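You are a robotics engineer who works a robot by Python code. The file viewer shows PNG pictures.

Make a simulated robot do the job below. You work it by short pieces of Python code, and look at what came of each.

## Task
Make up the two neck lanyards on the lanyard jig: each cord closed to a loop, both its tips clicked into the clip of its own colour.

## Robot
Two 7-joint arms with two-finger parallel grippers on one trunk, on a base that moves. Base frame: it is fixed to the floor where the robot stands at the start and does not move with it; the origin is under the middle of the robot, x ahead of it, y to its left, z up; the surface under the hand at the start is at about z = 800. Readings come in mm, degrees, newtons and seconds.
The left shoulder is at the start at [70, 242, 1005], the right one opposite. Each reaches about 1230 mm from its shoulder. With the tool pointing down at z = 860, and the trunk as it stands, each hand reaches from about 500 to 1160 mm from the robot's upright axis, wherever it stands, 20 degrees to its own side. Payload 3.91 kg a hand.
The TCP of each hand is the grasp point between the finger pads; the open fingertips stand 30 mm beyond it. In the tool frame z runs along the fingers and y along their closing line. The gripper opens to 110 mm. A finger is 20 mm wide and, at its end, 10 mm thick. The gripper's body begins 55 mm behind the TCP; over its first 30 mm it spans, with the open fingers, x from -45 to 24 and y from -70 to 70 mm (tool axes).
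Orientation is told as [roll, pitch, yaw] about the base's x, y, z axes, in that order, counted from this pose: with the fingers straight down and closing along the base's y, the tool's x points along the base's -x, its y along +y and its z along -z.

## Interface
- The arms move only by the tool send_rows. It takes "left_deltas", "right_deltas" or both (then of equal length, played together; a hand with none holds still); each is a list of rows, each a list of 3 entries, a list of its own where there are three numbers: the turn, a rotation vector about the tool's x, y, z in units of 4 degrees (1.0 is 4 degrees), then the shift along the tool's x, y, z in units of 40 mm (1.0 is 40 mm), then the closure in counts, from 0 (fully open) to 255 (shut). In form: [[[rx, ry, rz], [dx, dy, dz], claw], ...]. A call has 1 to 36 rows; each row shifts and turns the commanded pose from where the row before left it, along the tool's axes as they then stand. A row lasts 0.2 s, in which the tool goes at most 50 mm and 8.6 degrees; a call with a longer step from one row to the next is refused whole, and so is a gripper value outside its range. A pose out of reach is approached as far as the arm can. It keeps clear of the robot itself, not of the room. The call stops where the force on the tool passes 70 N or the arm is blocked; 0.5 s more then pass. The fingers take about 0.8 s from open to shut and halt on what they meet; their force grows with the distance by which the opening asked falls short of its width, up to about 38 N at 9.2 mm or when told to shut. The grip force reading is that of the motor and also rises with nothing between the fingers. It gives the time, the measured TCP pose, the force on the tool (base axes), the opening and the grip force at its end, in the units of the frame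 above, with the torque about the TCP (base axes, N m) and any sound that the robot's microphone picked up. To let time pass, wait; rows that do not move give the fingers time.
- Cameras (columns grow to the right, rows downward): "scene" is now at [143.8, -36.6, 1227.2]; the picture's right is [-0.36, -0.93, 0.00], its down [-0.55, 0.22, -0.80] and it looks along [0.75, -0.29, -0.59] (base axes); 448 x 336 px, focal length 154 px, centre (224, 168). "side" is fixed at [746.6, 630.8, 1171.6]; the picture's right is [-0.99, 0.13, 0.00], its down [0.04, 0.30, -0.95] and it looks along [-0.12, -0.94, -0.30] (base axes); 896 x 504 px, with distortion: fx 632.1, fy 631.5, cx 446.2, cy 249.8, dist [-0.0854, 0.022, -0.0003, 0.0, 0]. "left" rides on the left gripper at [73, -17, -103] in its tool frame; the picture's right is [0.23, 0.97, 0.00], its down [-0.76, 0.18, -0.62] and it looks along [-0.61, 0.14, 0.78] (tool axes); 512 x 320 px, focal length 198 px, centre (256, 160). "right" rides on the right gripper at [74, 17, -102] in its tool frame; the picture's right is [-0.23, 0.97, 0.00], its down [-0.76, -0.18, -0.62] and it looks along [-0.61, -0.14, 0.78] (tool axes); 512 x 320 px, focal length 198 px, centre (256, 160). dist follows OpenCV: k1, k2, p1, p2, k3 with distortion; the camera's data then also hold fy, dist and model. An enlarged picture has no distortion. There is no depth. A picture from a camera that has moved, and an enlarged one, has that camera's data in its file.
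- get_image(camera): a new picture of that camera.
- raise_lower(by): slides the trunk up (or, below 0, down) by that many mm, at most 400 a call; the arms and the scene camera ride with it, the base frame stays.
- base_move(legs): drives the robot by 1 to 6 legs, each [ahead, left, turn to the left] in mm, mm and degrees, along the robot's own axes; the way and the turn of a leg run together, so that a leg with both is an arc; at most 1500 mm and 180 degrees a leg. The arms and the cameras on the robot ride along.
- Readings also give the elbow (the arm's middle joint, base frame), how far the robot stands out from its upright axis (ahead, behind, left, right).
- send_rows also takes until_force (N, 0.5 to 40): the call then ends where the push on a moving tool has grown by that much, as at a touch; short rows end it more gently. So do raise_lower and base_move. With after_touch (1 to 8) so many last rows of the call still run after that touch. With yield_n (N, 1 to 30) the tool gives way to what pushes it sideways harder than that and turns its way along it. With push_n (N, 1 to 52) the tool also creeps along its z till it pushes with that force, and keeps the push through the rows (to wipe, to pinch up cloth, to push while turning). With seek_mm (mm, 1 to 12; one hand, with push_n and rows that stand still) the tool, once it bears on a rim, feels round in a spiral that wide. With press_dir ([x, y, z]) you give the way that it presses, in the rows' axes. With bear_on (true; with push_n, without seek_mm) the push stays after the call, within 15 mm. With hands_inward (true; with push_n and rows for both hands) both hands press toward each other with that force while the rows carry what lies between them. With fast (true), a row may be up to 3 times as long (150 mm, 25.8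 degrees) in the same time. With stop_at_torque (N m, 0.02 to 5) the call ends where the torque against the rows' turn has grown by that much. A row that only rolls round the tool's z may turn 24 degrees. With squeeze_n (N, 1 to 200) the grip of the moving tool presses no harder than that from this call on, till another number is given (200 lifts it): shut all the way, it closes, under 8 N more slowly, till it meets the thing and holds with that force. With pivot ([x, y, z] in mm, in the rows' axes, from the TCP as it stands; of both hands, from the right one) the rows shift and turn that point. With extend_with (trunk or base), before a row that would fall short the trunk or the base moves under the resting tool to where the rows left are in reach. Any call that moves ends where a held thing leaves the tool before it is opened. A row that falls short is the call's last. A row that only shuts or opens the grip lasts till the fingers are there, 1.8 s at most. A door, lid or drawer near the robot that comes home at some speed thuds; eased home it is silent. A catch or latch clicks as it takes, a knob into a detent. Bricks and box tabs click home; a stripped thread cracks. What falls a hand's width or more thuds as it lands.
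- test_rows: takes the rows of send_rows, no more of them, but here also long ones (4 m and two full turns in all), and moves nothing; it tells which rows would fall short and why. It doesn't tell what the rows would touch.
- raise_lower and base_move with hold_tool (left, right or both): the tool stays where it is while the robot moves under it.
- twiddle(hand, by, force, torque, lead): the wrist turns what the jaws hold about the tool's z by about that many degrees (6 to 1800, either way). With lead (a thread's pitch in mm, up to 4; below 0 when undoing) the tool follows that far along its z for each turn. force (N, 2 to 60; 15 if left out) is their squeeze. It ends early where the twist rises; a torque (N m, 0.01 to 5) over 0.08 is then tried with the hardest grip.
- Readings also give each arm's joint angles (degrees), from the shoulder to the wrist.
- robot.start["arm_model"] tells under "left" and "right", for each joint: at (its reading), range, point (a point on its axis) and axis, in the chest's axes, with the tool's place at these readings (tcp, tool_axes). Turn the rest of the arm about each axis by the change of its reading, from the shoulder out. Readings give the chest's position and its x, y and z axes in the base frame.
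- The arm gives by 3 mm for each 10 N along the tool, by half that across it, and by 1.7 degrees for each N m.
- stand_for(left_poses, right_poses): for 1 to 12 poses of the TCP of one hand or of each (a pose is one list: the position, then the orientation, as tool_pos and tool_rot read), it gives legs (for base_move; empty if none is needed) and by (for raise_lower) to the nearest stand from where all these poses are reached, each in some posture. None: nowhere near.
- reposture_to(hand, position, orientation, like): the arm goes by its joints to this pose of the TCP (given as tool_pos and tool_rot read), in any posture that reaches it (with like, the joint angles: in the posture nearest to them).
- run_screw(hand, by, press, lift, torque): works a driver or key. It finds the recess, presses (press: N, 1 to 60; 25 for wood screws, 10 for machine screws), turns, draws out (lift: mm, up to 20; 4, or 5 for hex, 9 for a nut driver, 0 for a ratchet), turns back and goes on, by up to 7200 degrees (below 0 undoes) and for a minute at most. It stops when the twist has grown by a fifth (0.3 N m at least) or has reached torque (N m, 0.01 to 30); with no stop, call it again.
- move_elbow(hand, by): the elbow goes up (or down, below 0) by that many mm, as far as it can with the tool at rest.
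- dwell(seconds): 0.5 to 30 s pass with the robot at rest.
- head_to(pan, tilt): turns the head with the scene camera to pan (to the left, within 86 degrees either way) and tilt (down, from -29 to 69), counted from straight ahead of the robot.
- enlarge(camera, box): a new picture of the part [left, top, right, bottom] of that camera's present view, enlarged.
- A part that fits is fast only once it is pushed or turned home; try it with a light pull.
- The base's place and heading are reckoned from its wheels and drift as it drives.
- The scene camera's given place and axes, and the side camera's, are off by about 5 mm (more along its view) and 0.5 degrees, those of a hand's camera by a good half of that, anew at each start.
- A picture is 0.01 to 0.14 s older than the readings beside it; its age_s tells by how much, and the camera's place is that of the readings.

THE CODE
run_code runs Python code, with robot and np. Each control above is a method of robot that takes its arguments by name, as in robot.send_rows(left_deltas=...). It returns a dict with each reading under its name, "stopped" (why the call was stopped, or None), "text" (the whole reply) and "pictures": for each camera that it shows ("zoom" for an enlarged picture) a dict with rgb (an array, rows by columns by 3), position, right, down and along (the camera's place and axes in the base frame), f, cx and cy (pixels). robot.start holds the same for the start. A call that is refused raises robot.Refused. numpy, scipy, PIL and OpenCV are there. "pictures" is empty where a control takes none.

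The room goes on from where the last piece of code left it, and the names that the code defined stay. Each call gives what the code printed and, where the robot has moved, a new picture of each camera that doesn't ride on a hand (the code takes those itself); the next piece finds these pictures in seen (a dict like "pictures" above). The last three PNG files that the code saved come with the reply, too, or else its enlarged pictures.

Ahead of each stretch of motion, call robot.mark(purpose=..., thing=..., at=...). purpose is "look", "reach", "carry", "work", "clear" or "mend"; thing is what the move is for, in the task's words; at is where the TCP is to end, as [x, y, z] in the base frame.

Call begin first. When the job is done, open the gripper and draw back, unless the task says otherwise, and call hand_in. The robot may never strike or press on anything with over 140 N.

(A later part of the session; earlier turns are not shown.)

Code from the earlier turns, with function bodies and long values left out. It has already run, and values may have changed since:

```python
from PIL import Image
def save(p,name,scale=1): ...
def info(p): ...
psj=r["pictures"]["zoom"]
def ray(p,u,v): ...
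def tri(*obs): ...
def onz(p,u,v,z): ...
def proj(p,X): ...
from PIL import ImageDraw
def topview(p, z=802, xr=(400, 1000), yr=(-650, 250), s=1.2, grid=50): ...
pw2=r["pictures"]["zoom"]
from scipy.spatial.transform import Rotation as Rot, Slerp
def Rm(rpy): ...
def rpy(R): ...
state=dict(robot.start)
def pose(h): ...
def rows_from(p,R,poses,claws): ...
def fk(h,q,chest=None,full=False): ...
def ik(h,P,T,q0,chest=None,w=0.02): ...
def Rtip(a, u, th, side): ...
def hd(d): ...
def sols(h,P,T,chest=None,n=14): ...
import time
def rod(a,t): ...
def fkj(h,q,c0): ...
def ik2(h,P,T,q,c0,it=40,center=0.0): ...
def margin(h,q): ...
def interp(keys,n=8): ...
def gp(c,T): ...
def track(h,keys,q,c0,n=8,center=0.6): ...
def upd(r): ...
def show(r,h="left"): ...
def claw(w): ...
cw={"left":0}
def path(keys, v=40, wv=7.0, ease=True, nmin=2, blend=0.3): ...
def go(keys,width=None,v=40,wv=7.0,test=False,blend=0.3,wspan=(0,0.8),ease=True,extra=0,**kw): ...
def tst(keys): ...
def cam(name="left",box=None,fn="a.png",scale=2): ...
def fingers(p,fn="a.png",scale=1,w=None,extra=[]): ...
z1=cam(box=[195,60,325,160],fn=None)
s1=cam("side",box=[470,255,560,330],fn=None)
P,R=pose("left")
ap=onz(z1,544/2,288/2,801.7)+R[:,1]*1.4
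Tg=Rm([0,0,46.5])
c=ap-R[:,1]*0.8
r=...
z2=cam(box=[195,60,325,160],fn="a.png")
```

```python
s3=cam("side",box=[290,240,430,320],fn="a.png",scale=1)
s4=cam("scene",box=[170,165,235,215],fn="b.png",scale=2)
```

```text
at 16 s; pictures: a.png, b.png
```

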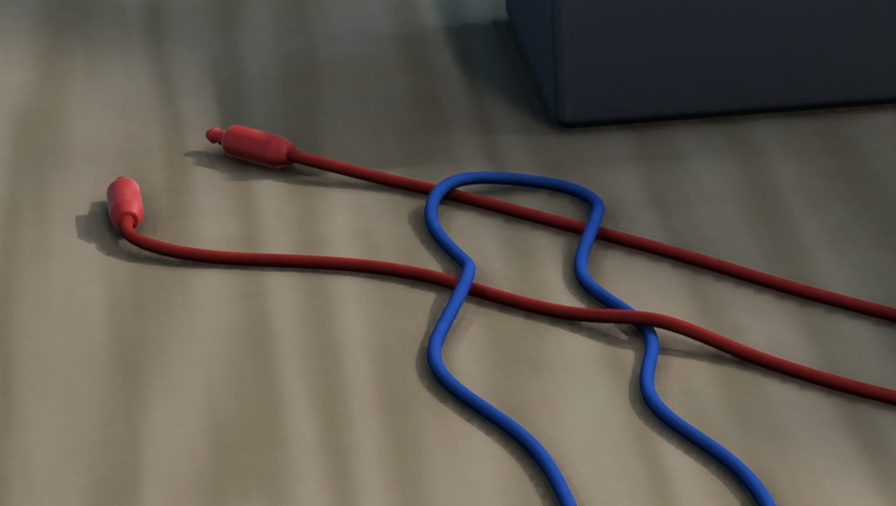

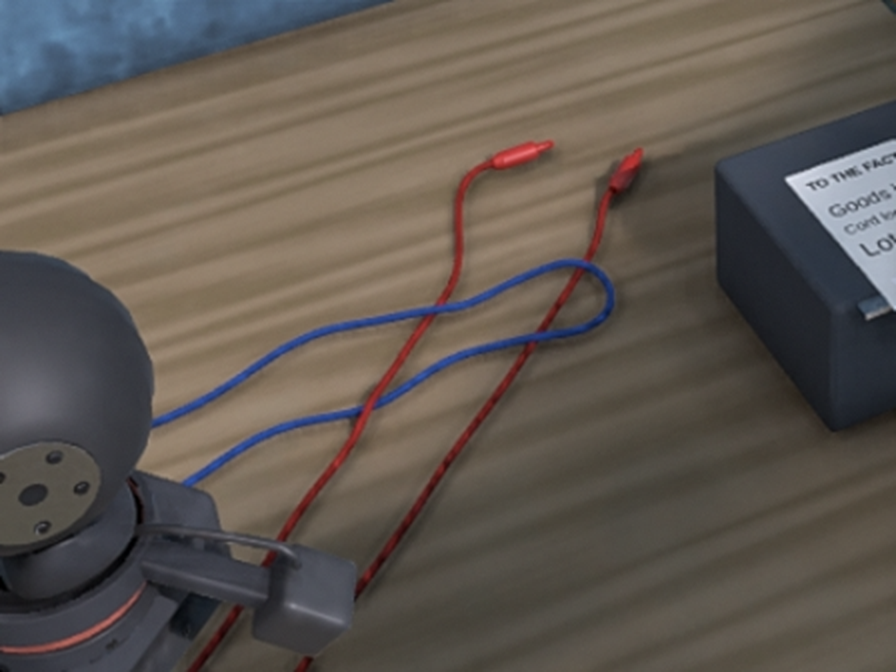

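```python
r=go([([535,-176,1140],Rm([0,0,46.5]))],v=20)
s3=cam("side",box=[290,150,590,400],fn="a.png",scale=1)
s4=cam("scene",box=[130,150,250,240],fn="b.png",scale=2)
```

```text
t 20.1 stopped None pos [534.4, -175.5, 1141.3] rot [0.0, 0.1, 46.3] F [-0.8, -0.8, 0.8] M [0.0, 0.0, 0.0] w 2.1 g 25.3 q [89.7, 33.4, -79.1, 119.8, -85.1, 99.2, -46.8] elbow [458.7, 316.0, 1252.7]
    ["left joints allow a turn about the tool's z of: [120.0, -220.0]"]
   target [ 535 -176 1140] [ 0.   0.  46.5] 18 rows
at 21 s; pictures: scene, side, a.png, b.png
```

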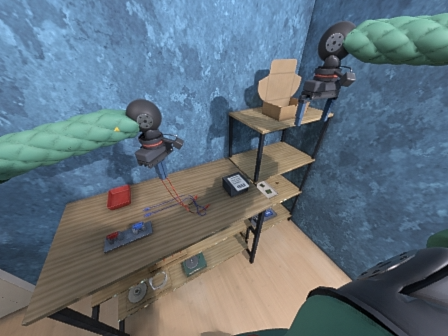

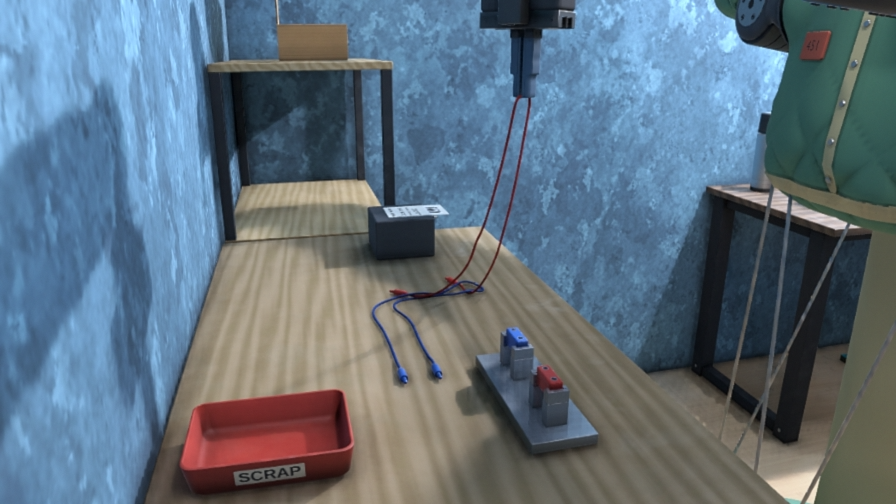

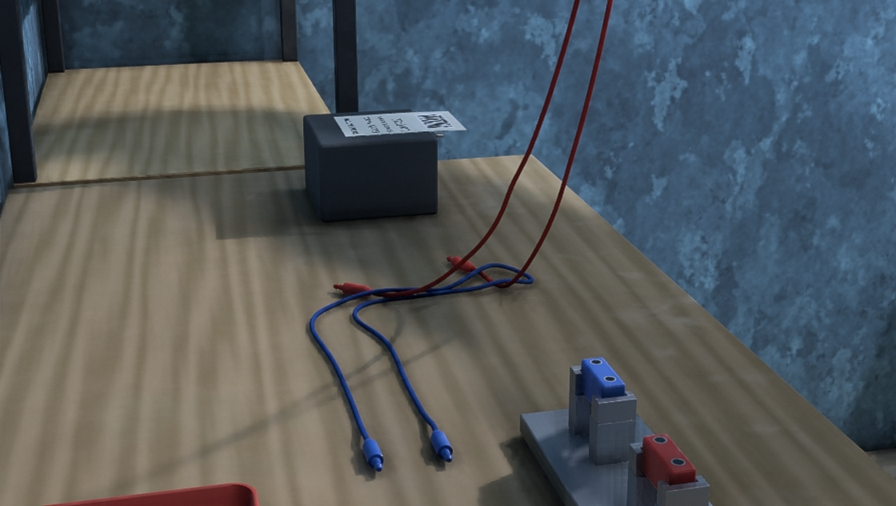

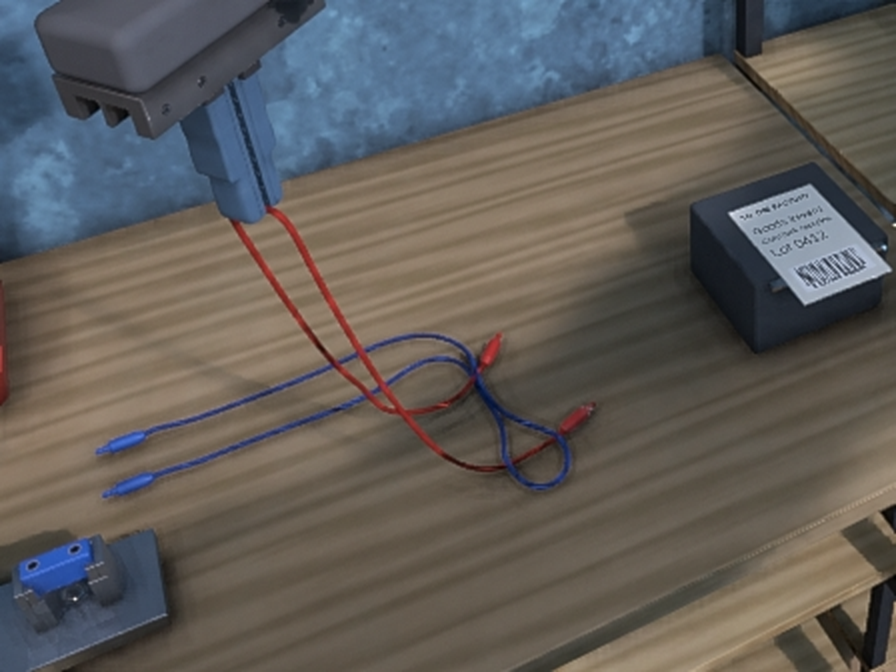

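```python
robot.mark(purpose="work",thing="red cord: draw it out of the blue cord",at=[580,-215,1330])
r=go([([580,-215,1330],Rm([0,0,40]))],v=20)
s3=cam("side",box=[330,150,600,400],fn="a.png",scale=1)
s4=cam("scene",box=[130,150,250,240],fn="b.png",scale=2)
```

```text
t 24.8 stopped None pos [576.8, -216.1, 1327.3] rot [0.0, -0.4, 39.8] F [0.1, 0.4, 0.4] M [-0.03, 0.01, -0.02] w 2.1 g 24.6 q [109.9, 27.3, -82.7, 105.1, -69.1, 100.7, -59.2] elbow [454.8, 266.3, 1417.5]
    ["left joints allow a turn about the tool's z of: [110.0, -270.0]"]
   target [ 580 -215 1330] [ 0.  0. 40.] 12 rows
at 26 s; pictures: scene, side, a.png, b.png
```

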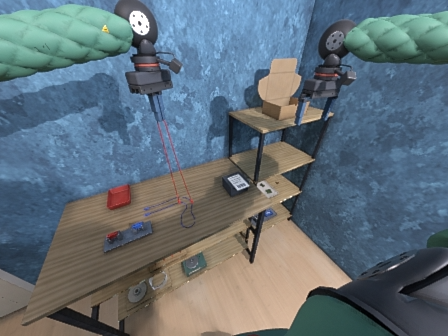

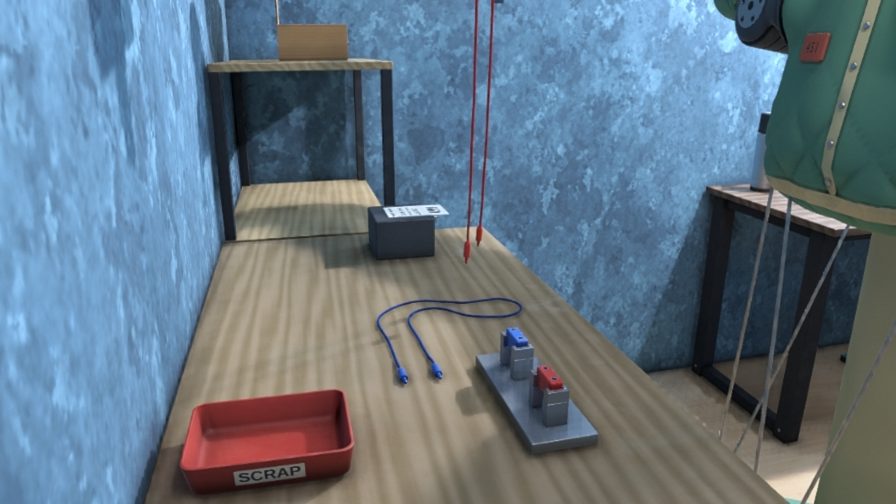

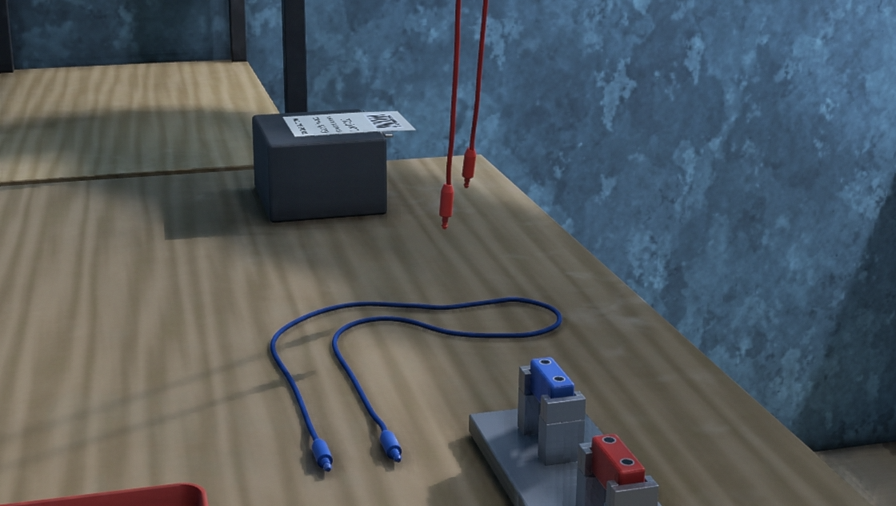

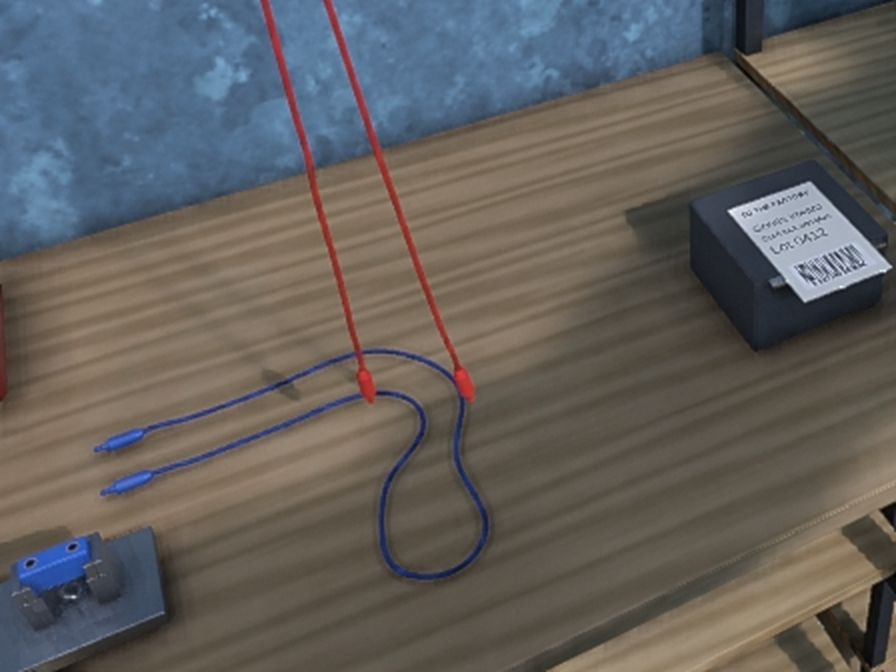

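```python
print(tri((s3,445,229),(s4,371/2,402/2)),tri((s3,466,188),(s4,472/2,402/2)))
pw=cam("side",box=[150,200,750,504],fn=None);topview(pw).save("a.png")
print("tray",[tri((pw,*proj(pw,X)),(pw2,*proj(pw2,X)))[0] for X in ([785,30,835],)])
print(onz(psj,181,50,835),onz(psj,178,20,835))
```

```text
(array([ 610. , -211.8,  878.5]), [1.2, 1.2]) (array([ 581.9, -273.8,  887. ]), [4.1, 4.1])
tray [array([785. ,  30. , 835.1])]
[734.3  36.5 835. ] [777.1  37.1 835. ]
at 28 s; pictures: a.png
```

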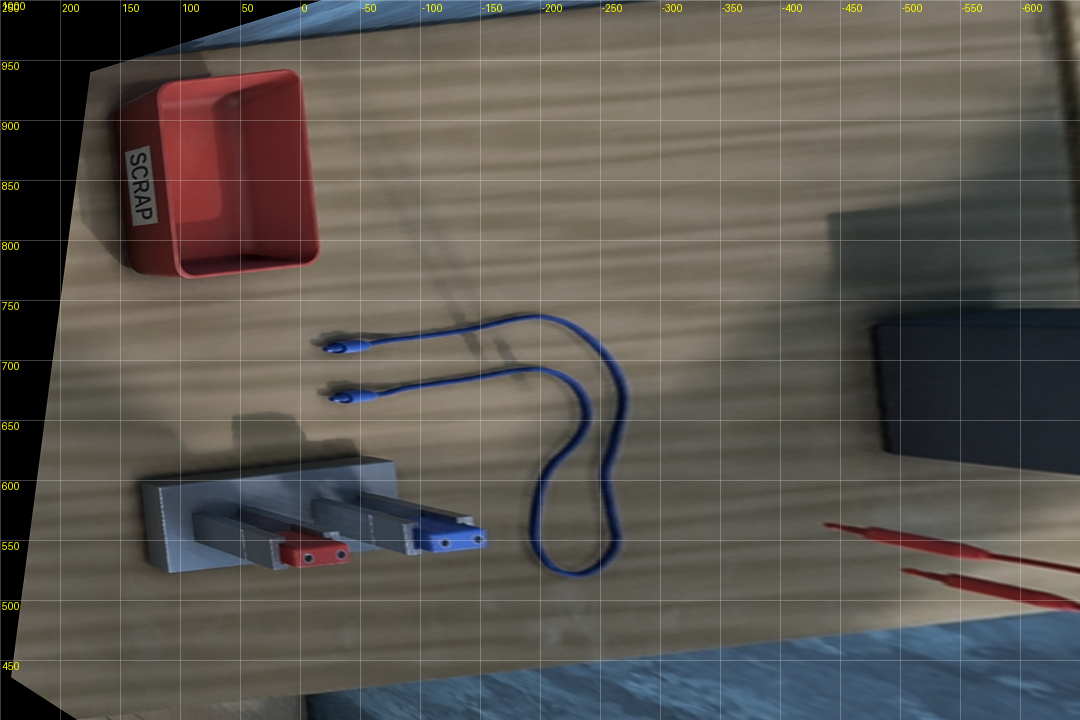

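```python
Tl=Rot.from_rotvec(np.radians(-22)*hd(5)).as_matrix()@Rm([0,0,5])
pe=np.array([838,-478,811])-30*Tl[:,2]
tst([([803,-35,1300],Rm([0,0,5])),(pe,Tl)])
robot.mark(purpose="carry",thing="red cord",at=[float(x) for x in pe])
r=go([([803,-35,1295],Rm([0,0,5]))],v=26)
s3=cam("side",box=[200,150,560,400],fn="a.png",scale=1)
```

```text
every row is in reach
t 32.1 stopped None pos [803.1, -35.5, 1297.0] rot [-0.2, 0.0, 4.7] F [0.0, -0.3, -0.2] M [-0.02, 0.03, -0.02] w 2.1 g 24.4 q [105.5, 32.8, -87.0, 80.1, -79.1, 102.6, -126.2] elbow [445.0, 312.3, 1374.4]
    ["left joints allow a turn about the tool's z of: [40.0, -310.0]"]
   target [ 803  -35 1295] [0. 0. 5.] 14 rows
at 32 s; pictures: scene, side, a.png
```

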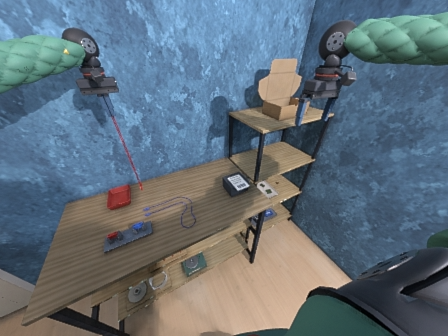

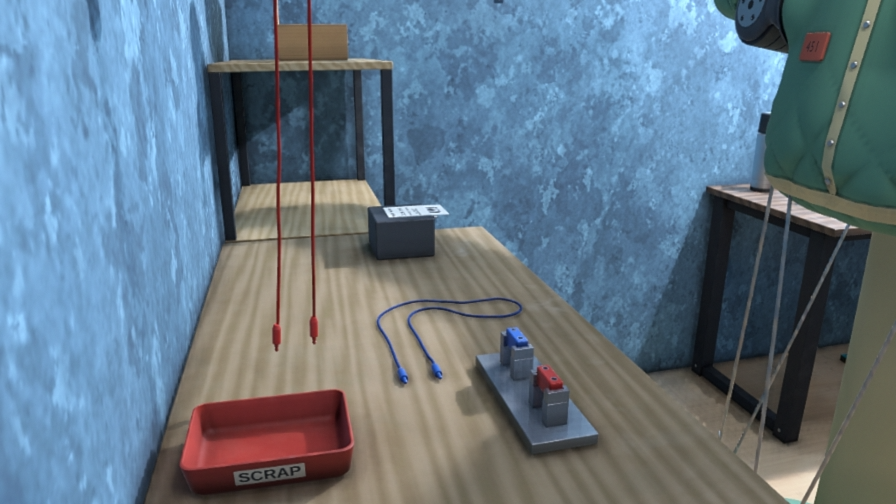

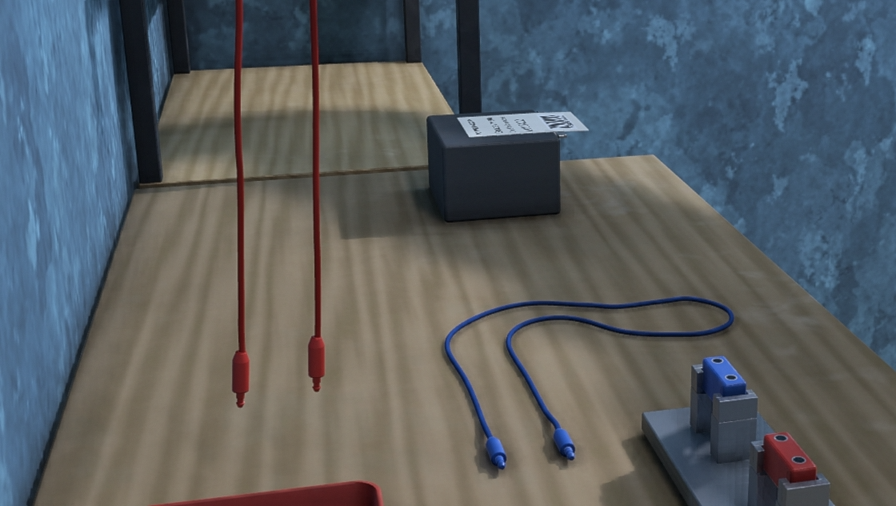

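```python
def redtips(p):
    a=p["rgb"].astype(int);m=(a[...,0]>a[...,1]*1.8)&(a[...,0]>70)
    ys,xs=np.nonzero(m);k=ys>ys.max()-60
    return xs[k].mean(),ys.max()
for i in range(10):
    r=robot.enlarge(camera="side",box=[240,290,400,380]);p=r["pictures"]["zoom"]
    u,v=redtips(p);o,d=ray(p,u,v);X=o+d*(-35-o[1])/d[1];print(r.get("t"),X)
    time.sleep(0.1)
save(p,"a.png");info(p)
```

```text
None [830.1 -35.  847.6]
None [830.1 -35.  847.6]
None [830.1 -35.  847.6]
None [830.  -35.  847.6]
None [830.1 -35.  847.6]
None [830.  -35.  847.6]
None [830.  -35.  847.6]
None [830.1 -35.  847.6]
None [830.1 -35.  847.6]
None [830.1 -35.  847.6]
{'position': array([ 746.6,  630.8, 1171.6]), 'right': array([-1. ,  0.1,  0. ]), 'down': array([ 0. ,  0.3, -1. ]), 'along': array([-0.1, -0.9, -0.3]), 'f': 3482.6, 'cx': 1150.5, 'cy': -222.0, 'age_s': 0.096} (506, 896, 3)
at 35 s; pictures: a.png
```

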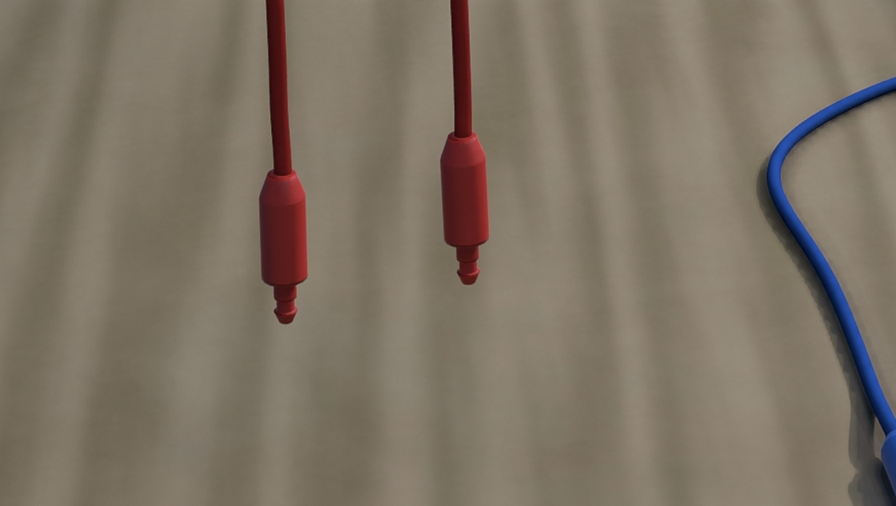

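```python
for u,v in((282,173),(283,198),(285,277),(286,320)):
    o,d=ray(p,u,v);print(o+d*(-35-o[1])/d[1])
Tm=Rot.from_rotvec(np.radians(-16)*hd(5)).as_matrix()@Rm([0,0,5])
pm=np.array([832,-420,870])-30*Tm[:,2]
r=go([(pm,Tm),(pe,Tl)],v=30)
s3=cam("side",box=[200,200,560,400],fn="a.png",scale=1)
```

```text
[836.9 -35.  881.2]
[837.1 -35.  875.7]
[838.  -35.  858.1]
[838.5 -35.  848.4]
t 40.7 stopped None pos [838.7, -463.9, 839.5] rot [-21.7, 0.0, 5.3] F [0.1, -0.6, 0.0] M [0.02, 0.0, -0.05] w 2.0 g 24.2 q [75.1, -2.3, -89.8, 51.2, -90.4, 62.4, -124.0] elbow [506.7, -5.8, 1107.9]
    ["left joints allow a turn about the tool's z of: [40.0, -300.0]"]
   target [ 837.  -466.8  838.8] [-22.   0.   5.] 24 rows
at 41 s; pictures: scene, side, a.png
```

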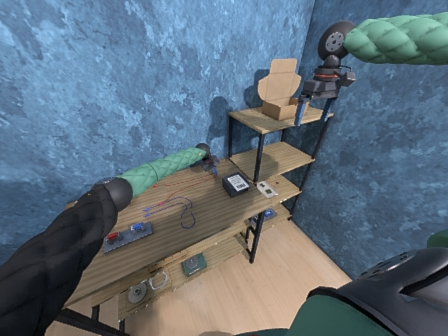

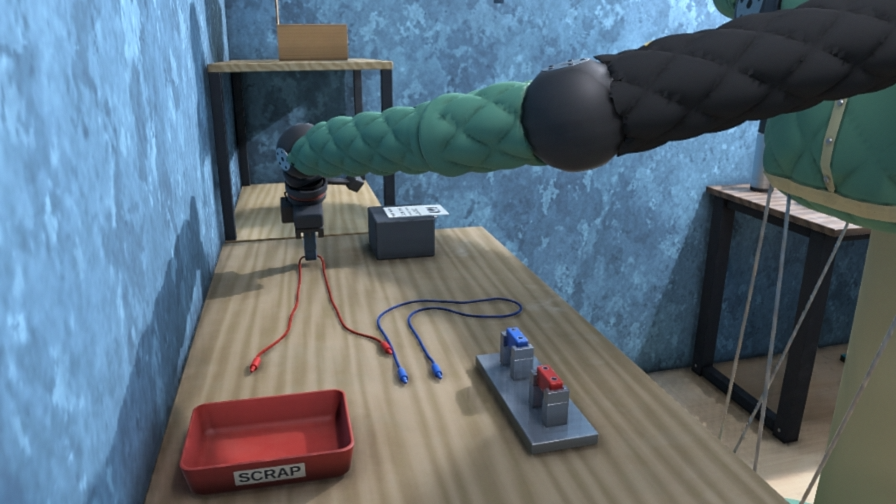

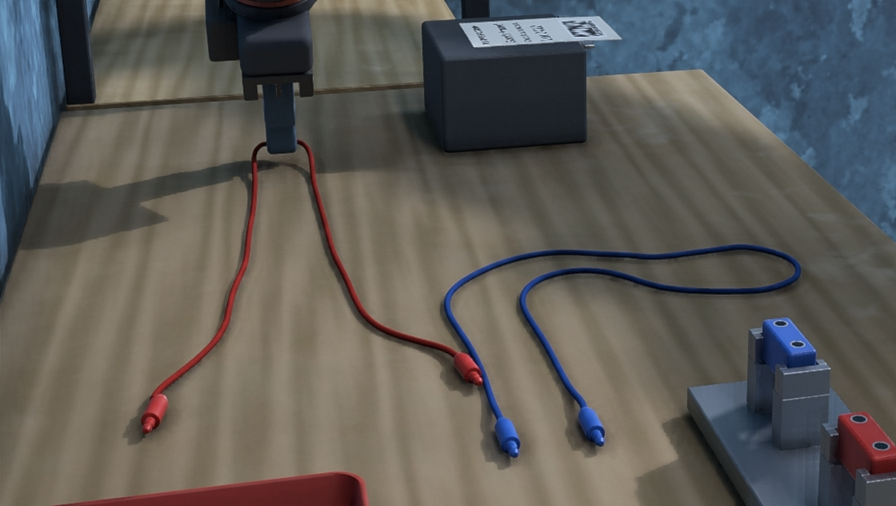

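```python
TH=18
def pick_pose(face,head,lift=0.0,back=22.0,ztab=800.3):
    a=hd(head);T=Rtip(a,[0,0,1],TH,-1);Cm=np.array([face[0],face[1],ztab+lift])-back*a
    return Cm-10*T[:,0]-30*T[:,2],T
Ti=Rtip([0,0,-1],-hd(-37),TH,-1)
pre=pick_pose([661,-32],96,lift=38)
tst([([830,-450,900],Tl),pre,pick_pose([661,-32],96),gp([574,-24,872],Ti)])
robot.mark(purpose="clear",thing="red cord",at=[836,-452,890])
P,R=pose("left")
r=upd(robot.send_rows(left_deltas=[[[0,0,0],[0,0,0],int(claw(14))],[[0,0,0],[0,0,0],int(claw(14))]],squeeze_n=200));cw["left"]=claw(14)
robot.mark(purpose="reach",thing="near tip of the blue cord",at=[float(x) for x in pick_pose([661,-32],96)[0]])
Tmid=Slerp([0,1],Rot.from_matrix([R,pre[1]]))(0.8).as_matrix()
r=go([(P-60*R[:,2],R),([690,-130,925],Tmid),pre],width=24,v=42,wv=8,blend=0.35)
h2=cam(fn="a.png");z3=cam(box=[190,50,330,160],fn=None);fingers(z3,"b.png",2)
```

```text
every row is in reach
t 49.2 stopped None pos [663.0, -53.3, 870.3] rot [-0.2, -17.5, 96.0] F [-0.3, 0.4, 0.9] M [0.0, 0.0, -0.01] w 24.4 g 0.0 q [86.3, 34.3, -105.4, 101.7, -101.8, 90.3, -14.3] elbow [453.6, 327.6, 1201.8]
    ["left joints allow a turn about the tool's z of: [150.0, -190.0]"]
   target [663.3 -53.6 869.9] [ -0. -18.  96.] 16 rows
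at 50 s; pictures: scene, side, a.png, b.png
```

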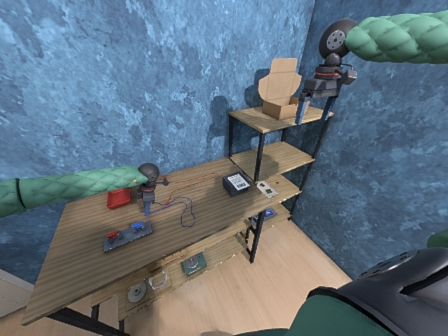

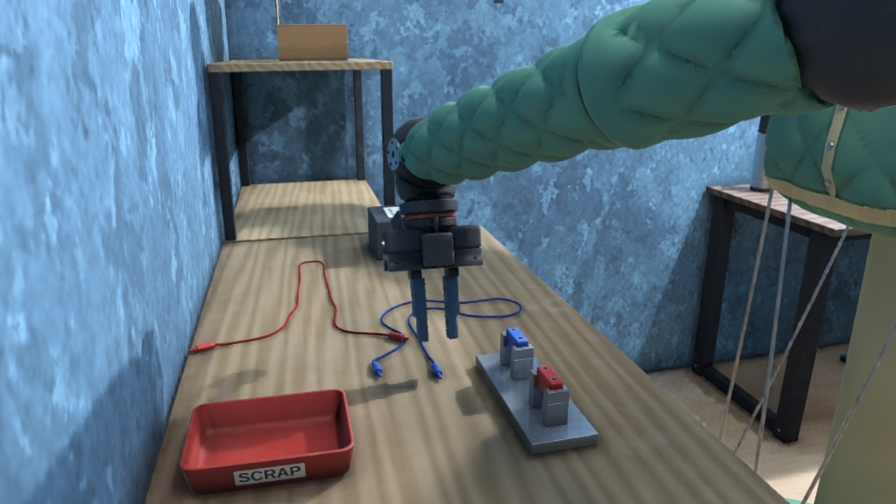

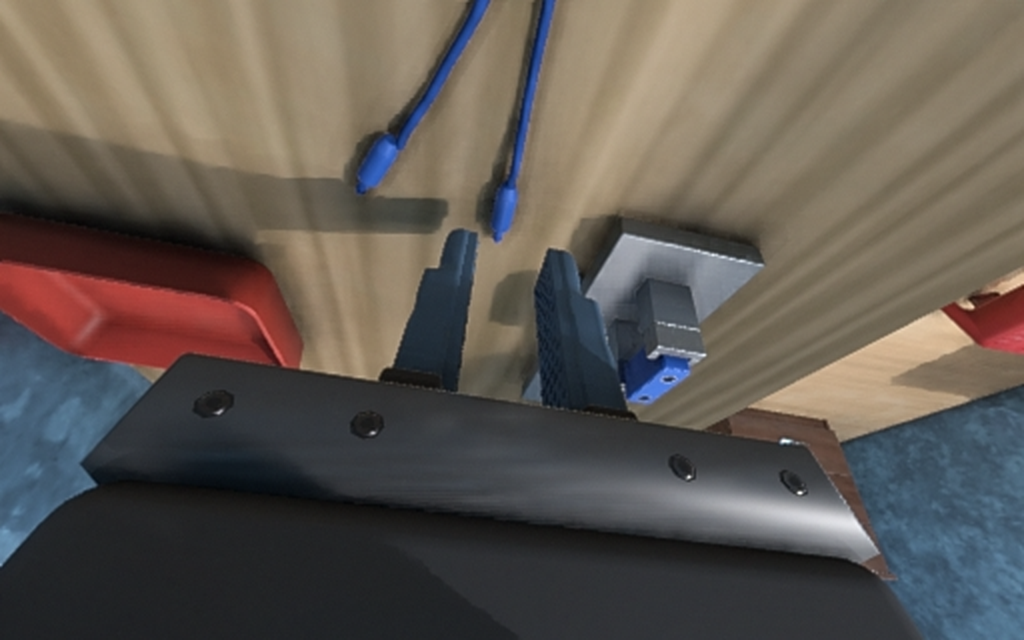

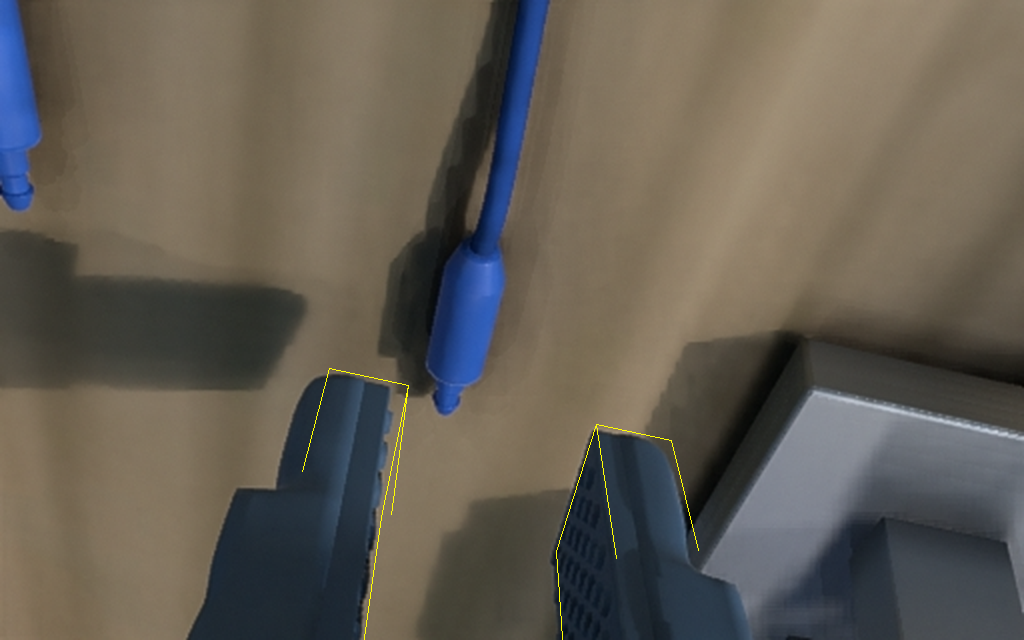

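```python
s3=cam("side",box=[170,240,530,400],fn="a.png",scale=1)
s4=cam("side",box=[350,305,450,385],fn="b.png",scale=1)
s5=cam("scene",box=[120,160,230,240],fn="c.png",scale=2)
```

```text
at 54 s; pictures: a.png, b.png, c.png
```

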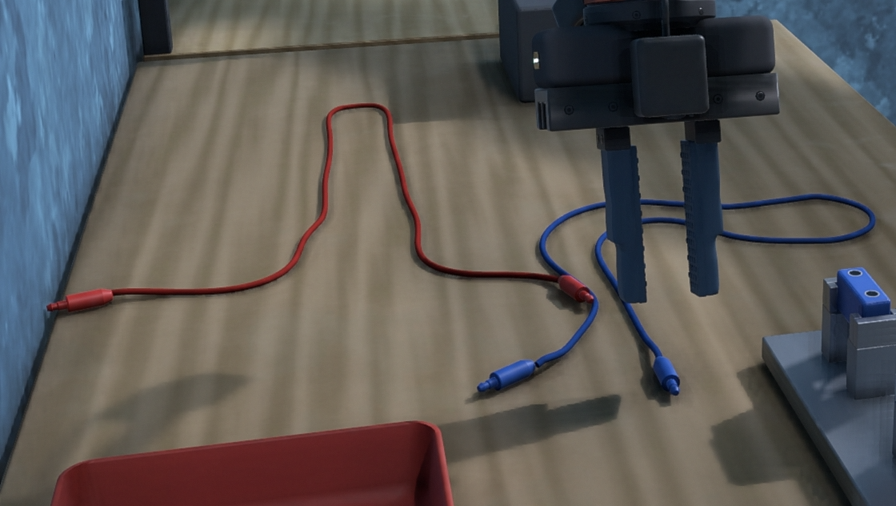

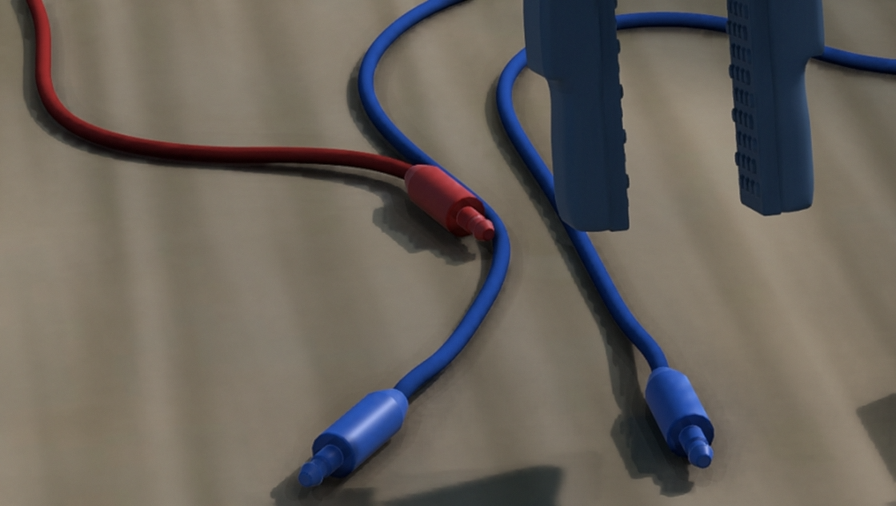

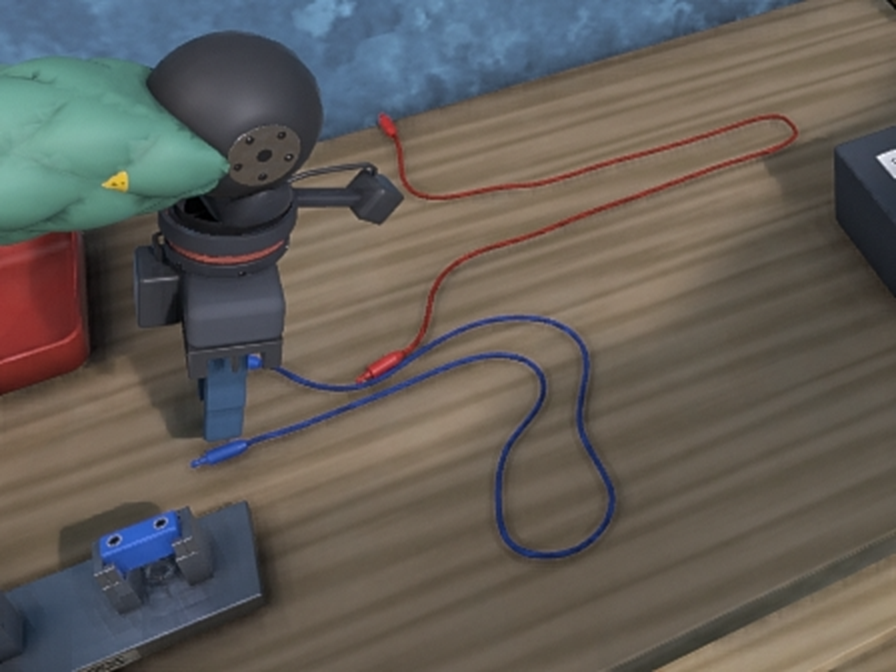

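```python
np.set_printoptions(precision=2,suppress=True)
z4=cam(box=[190,50,330,160],fn=None);s6=cam("side",box=[170,240,530,400],fn="b.png",scale=1)
print(np.abs(s6["rgb"].astype(int)-s3["rgb"]).max(2).__gt__(40).sum())
P,R=pose("left")
for p in(h2,z3,z4): print(p["position"],R.T@(p["position"]-P),R.T@p["along"]*100,R.T@p["right"]*100,p["f"],p["cx"],p["cy"])
PROF=[(-23,2.6),(-17.5,4.6),(0,4.6),(0,2.25),(3.5,2.25),(6.5,2.3),(10,1.3)]
def tipdraw(d,p,face,a,scale,col=(255,255,0),sh=(0,0)):
    a=np.array(a,float);e1=np.cross(a,[0.3,0.2,1]);e1/=np.linalg.norm(e1);e2=np.cross(a,e1)
    for s,rr in((-23,2.6),(-17.5,4.6),(0,4.6),(6.5,2.3),(10,1.3)):
        pts=[tuple((proj(p,np.array(face)+s*a+rr*(np.cos(t)*e1+np.sin(t)*e2))+0.5+np.array(sh))*scale) for t in np.linspace(0,2*np.pi,25)]
        d.line(pts,fill=col)
def tipfit(p,col,face0,head0,z=804.9,fn="a.png",scale=2,free=(1,1,1,0,0),pitch0=0,rad=60):
    # fits the tip's outline to the colour mask
    a_=p["rgb"].astype(float)
    if col=="blue": m=np.clip(((a_[...,2]-0.5*(a_[...,0]+a_[...,1]))/(a_.sum(2)/3+10)-0.25)/0.5,0,1)
    else: m=np.clip(((a_[...,0]-0.5*(a_[...,1]+a_[...,2]))/(a_.sum(2)/3+10)-0.45)/0.4,0,1)
    return m
fa=onz(z4,487/2,247/2,804.9);fb=onz(z4,446/2,406/2,804.9);print(fa,fb,np.linalg.norm(fa-fb),np.degrees(np.arctan2(*(fb-fa)[1::-1])))
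a=(fb-fa)/np.linalg.norm(fb-fa);face=(fa+fb)/2+a*6.5
im=Image.fromarray(z4["rgb"].astype(np.uint8)).resize((1536,960),Image.LANCZOS);d=ImageDraw.Draw(im);tipdraw(d,z4,face,a,3);im.crop((400,250,1100,800)).save("a.png");print(face)
```

```text
17722
[ 689.7 -153.6  944.6] [  75.45  -16.42 -101.64] [-61.    13.81  78.03] [22.5  97.44  0.36] 197.5 256.0 160.0
[ 689.7 -153.6  944.7] [  75.42  -16.42 -101.73] [-60.99  13.78  78.04] [22.49 97.44  0.37] 574.5 244.4 320.0
[ 689.7 -153.6  944.7] [  75.42  -16.42 -101.73] [-60.99  13.79  78.04] [22.5  97.44  0.37] 574.5 244.4 320.0
[666.83 -50.42 804.9 ] [663.4  -17.98 804.9 ] 32.62531639875671 96.04052813256722
[664.43 -27.73 804.9 ]
at 56 s; pictures: b.png, a.png
```

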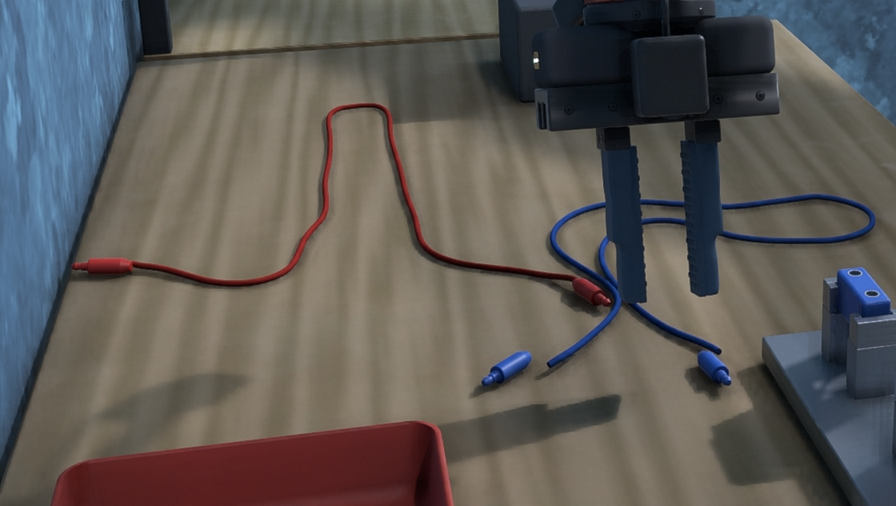

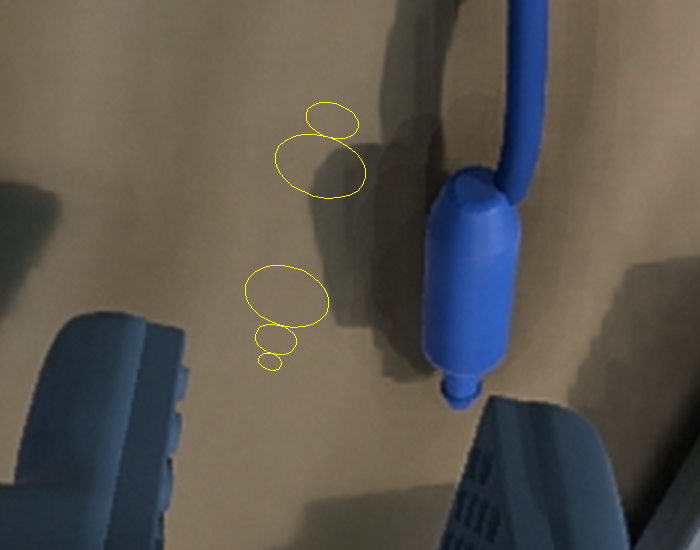

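```python
ims=[]
for i in range(4):
    p=cam("side",box=[340,305,490,390],fn=None);ims.append(p["rgb"])
    if i<3: r=upd(robot.dwell(seconds=1.0));print(r["t"])
Image.fromarray(np.vstack([np.hstack(ims[:2]),np.hstack(ims[2:])]).astype(np.uint8)).save("a.png")
h3=cam(fn="b.png")
```

```text
60.0
61.3
62.6
at 64 s; pictures: scene, side, a.png, b.png
```

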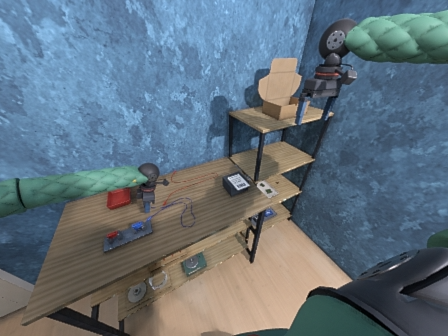

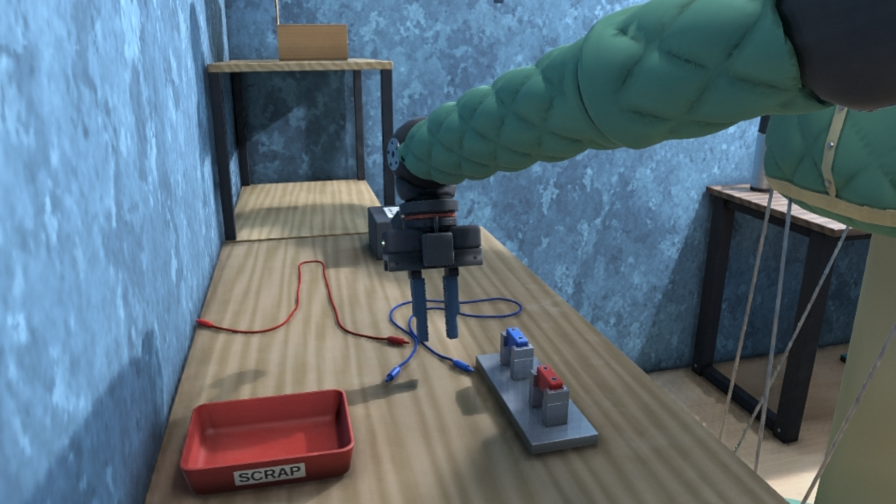

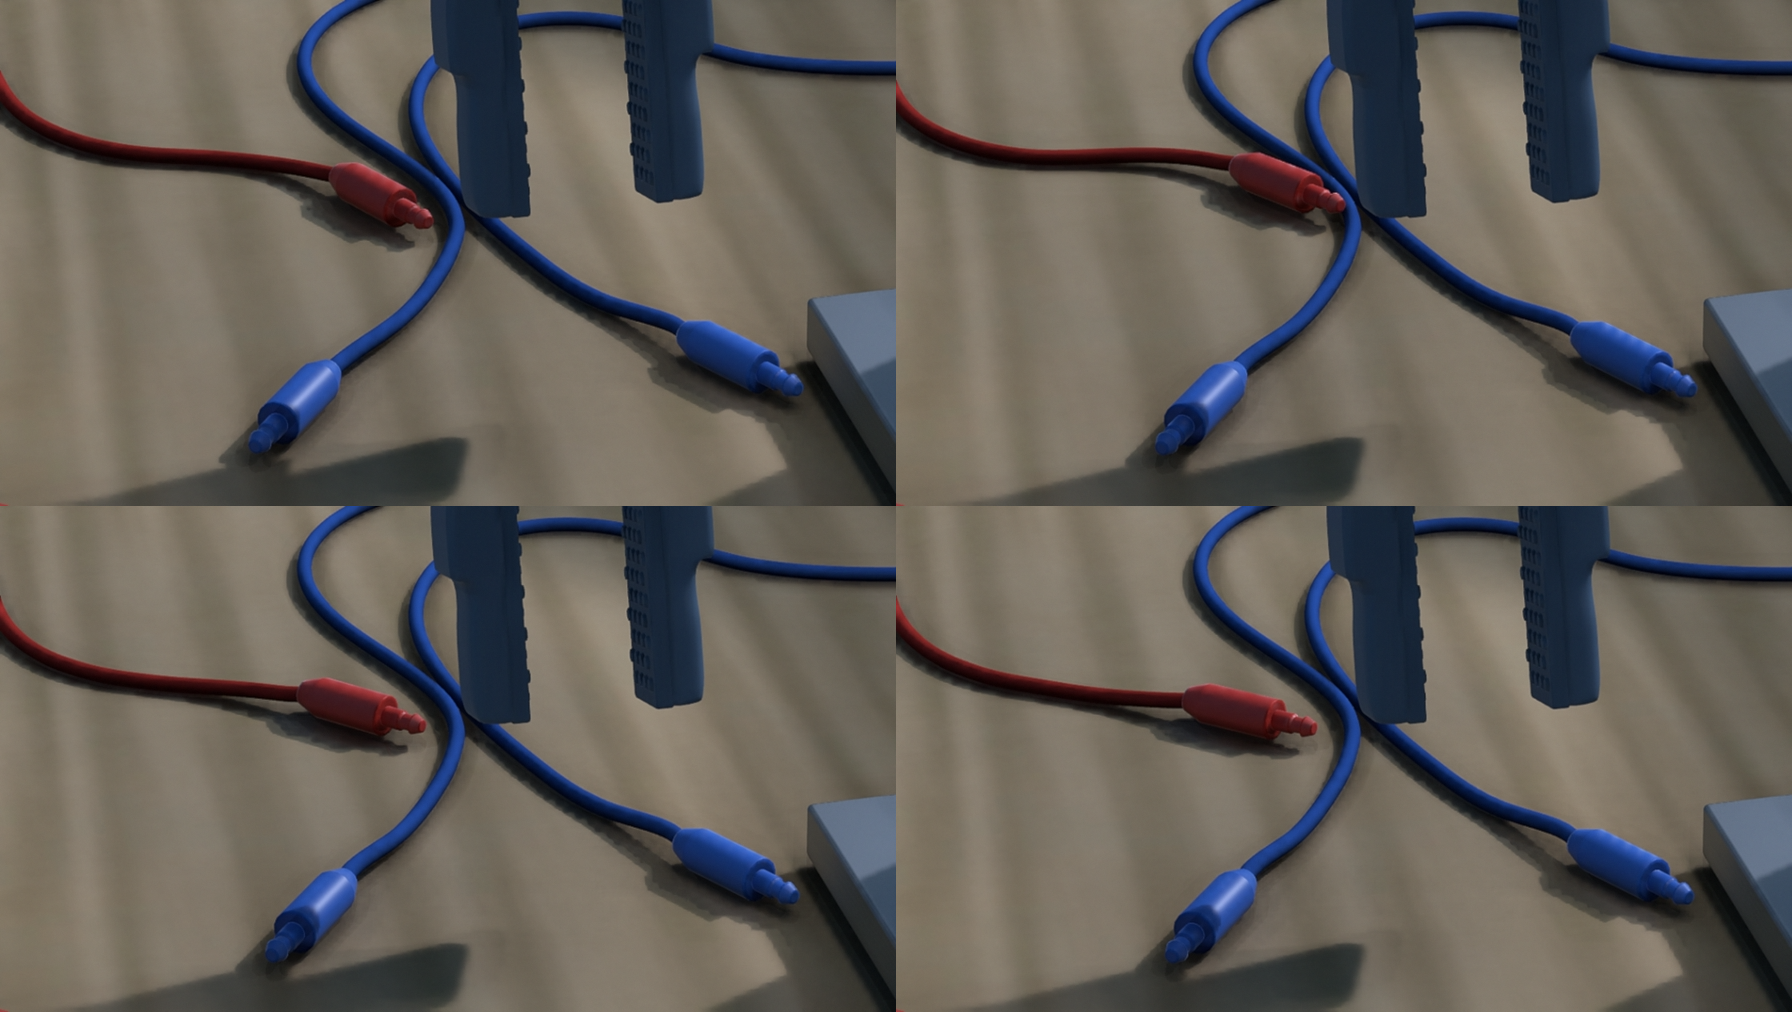

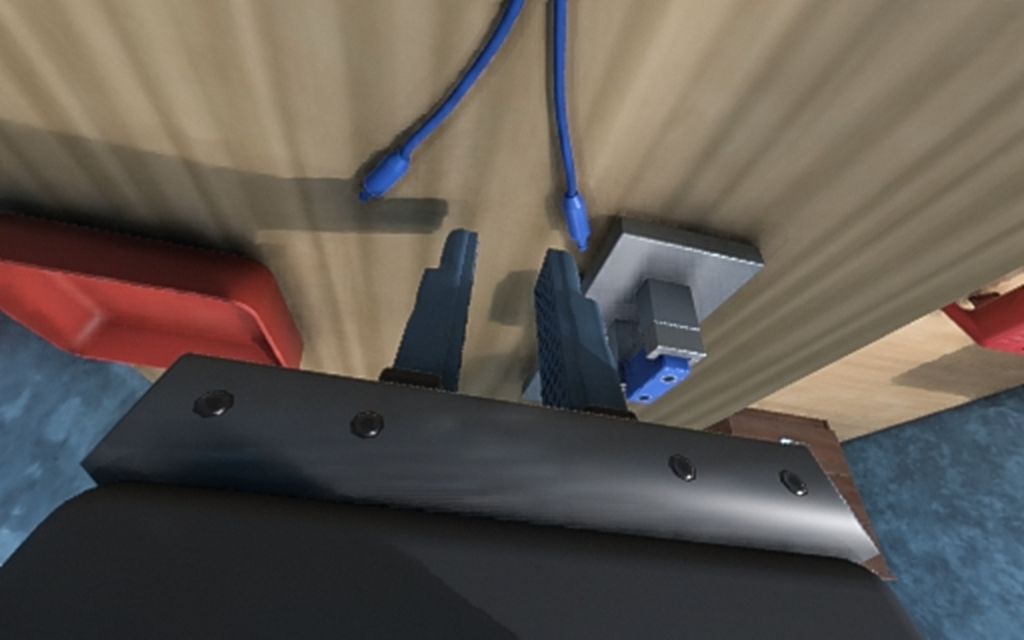

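```python
ims=[]
for i in range(2):
    r=upd(robot.dwell(seconds=2.0));print(r["t"])
    p=cam("side",box=[170,240,530,400],fn=None);ims.append(p["rgb"])
Image.fromarray(np.vstack(ims).astype(np.uint8)).save("a.png")
z4=cam(box=[170,50,330,150],fn="b.png");show(r)
```

```text
68.9
71.2
t 71.2 stopped None pos [663.0, -53.3, 870.5] rot [-0.2, -17.5, 96.0] F [-0.1, -0.4, -0.8] M [0.0, -0.01, -0.03] w 24.4 g 0.0 q [86.3, 34.3, -105.4, 101.8, -101.8, 90.3, -14.3] elbow [455.6, 324.5, 1203.6]
at 72 s; pictures: scene, side, a.png, b.png
```

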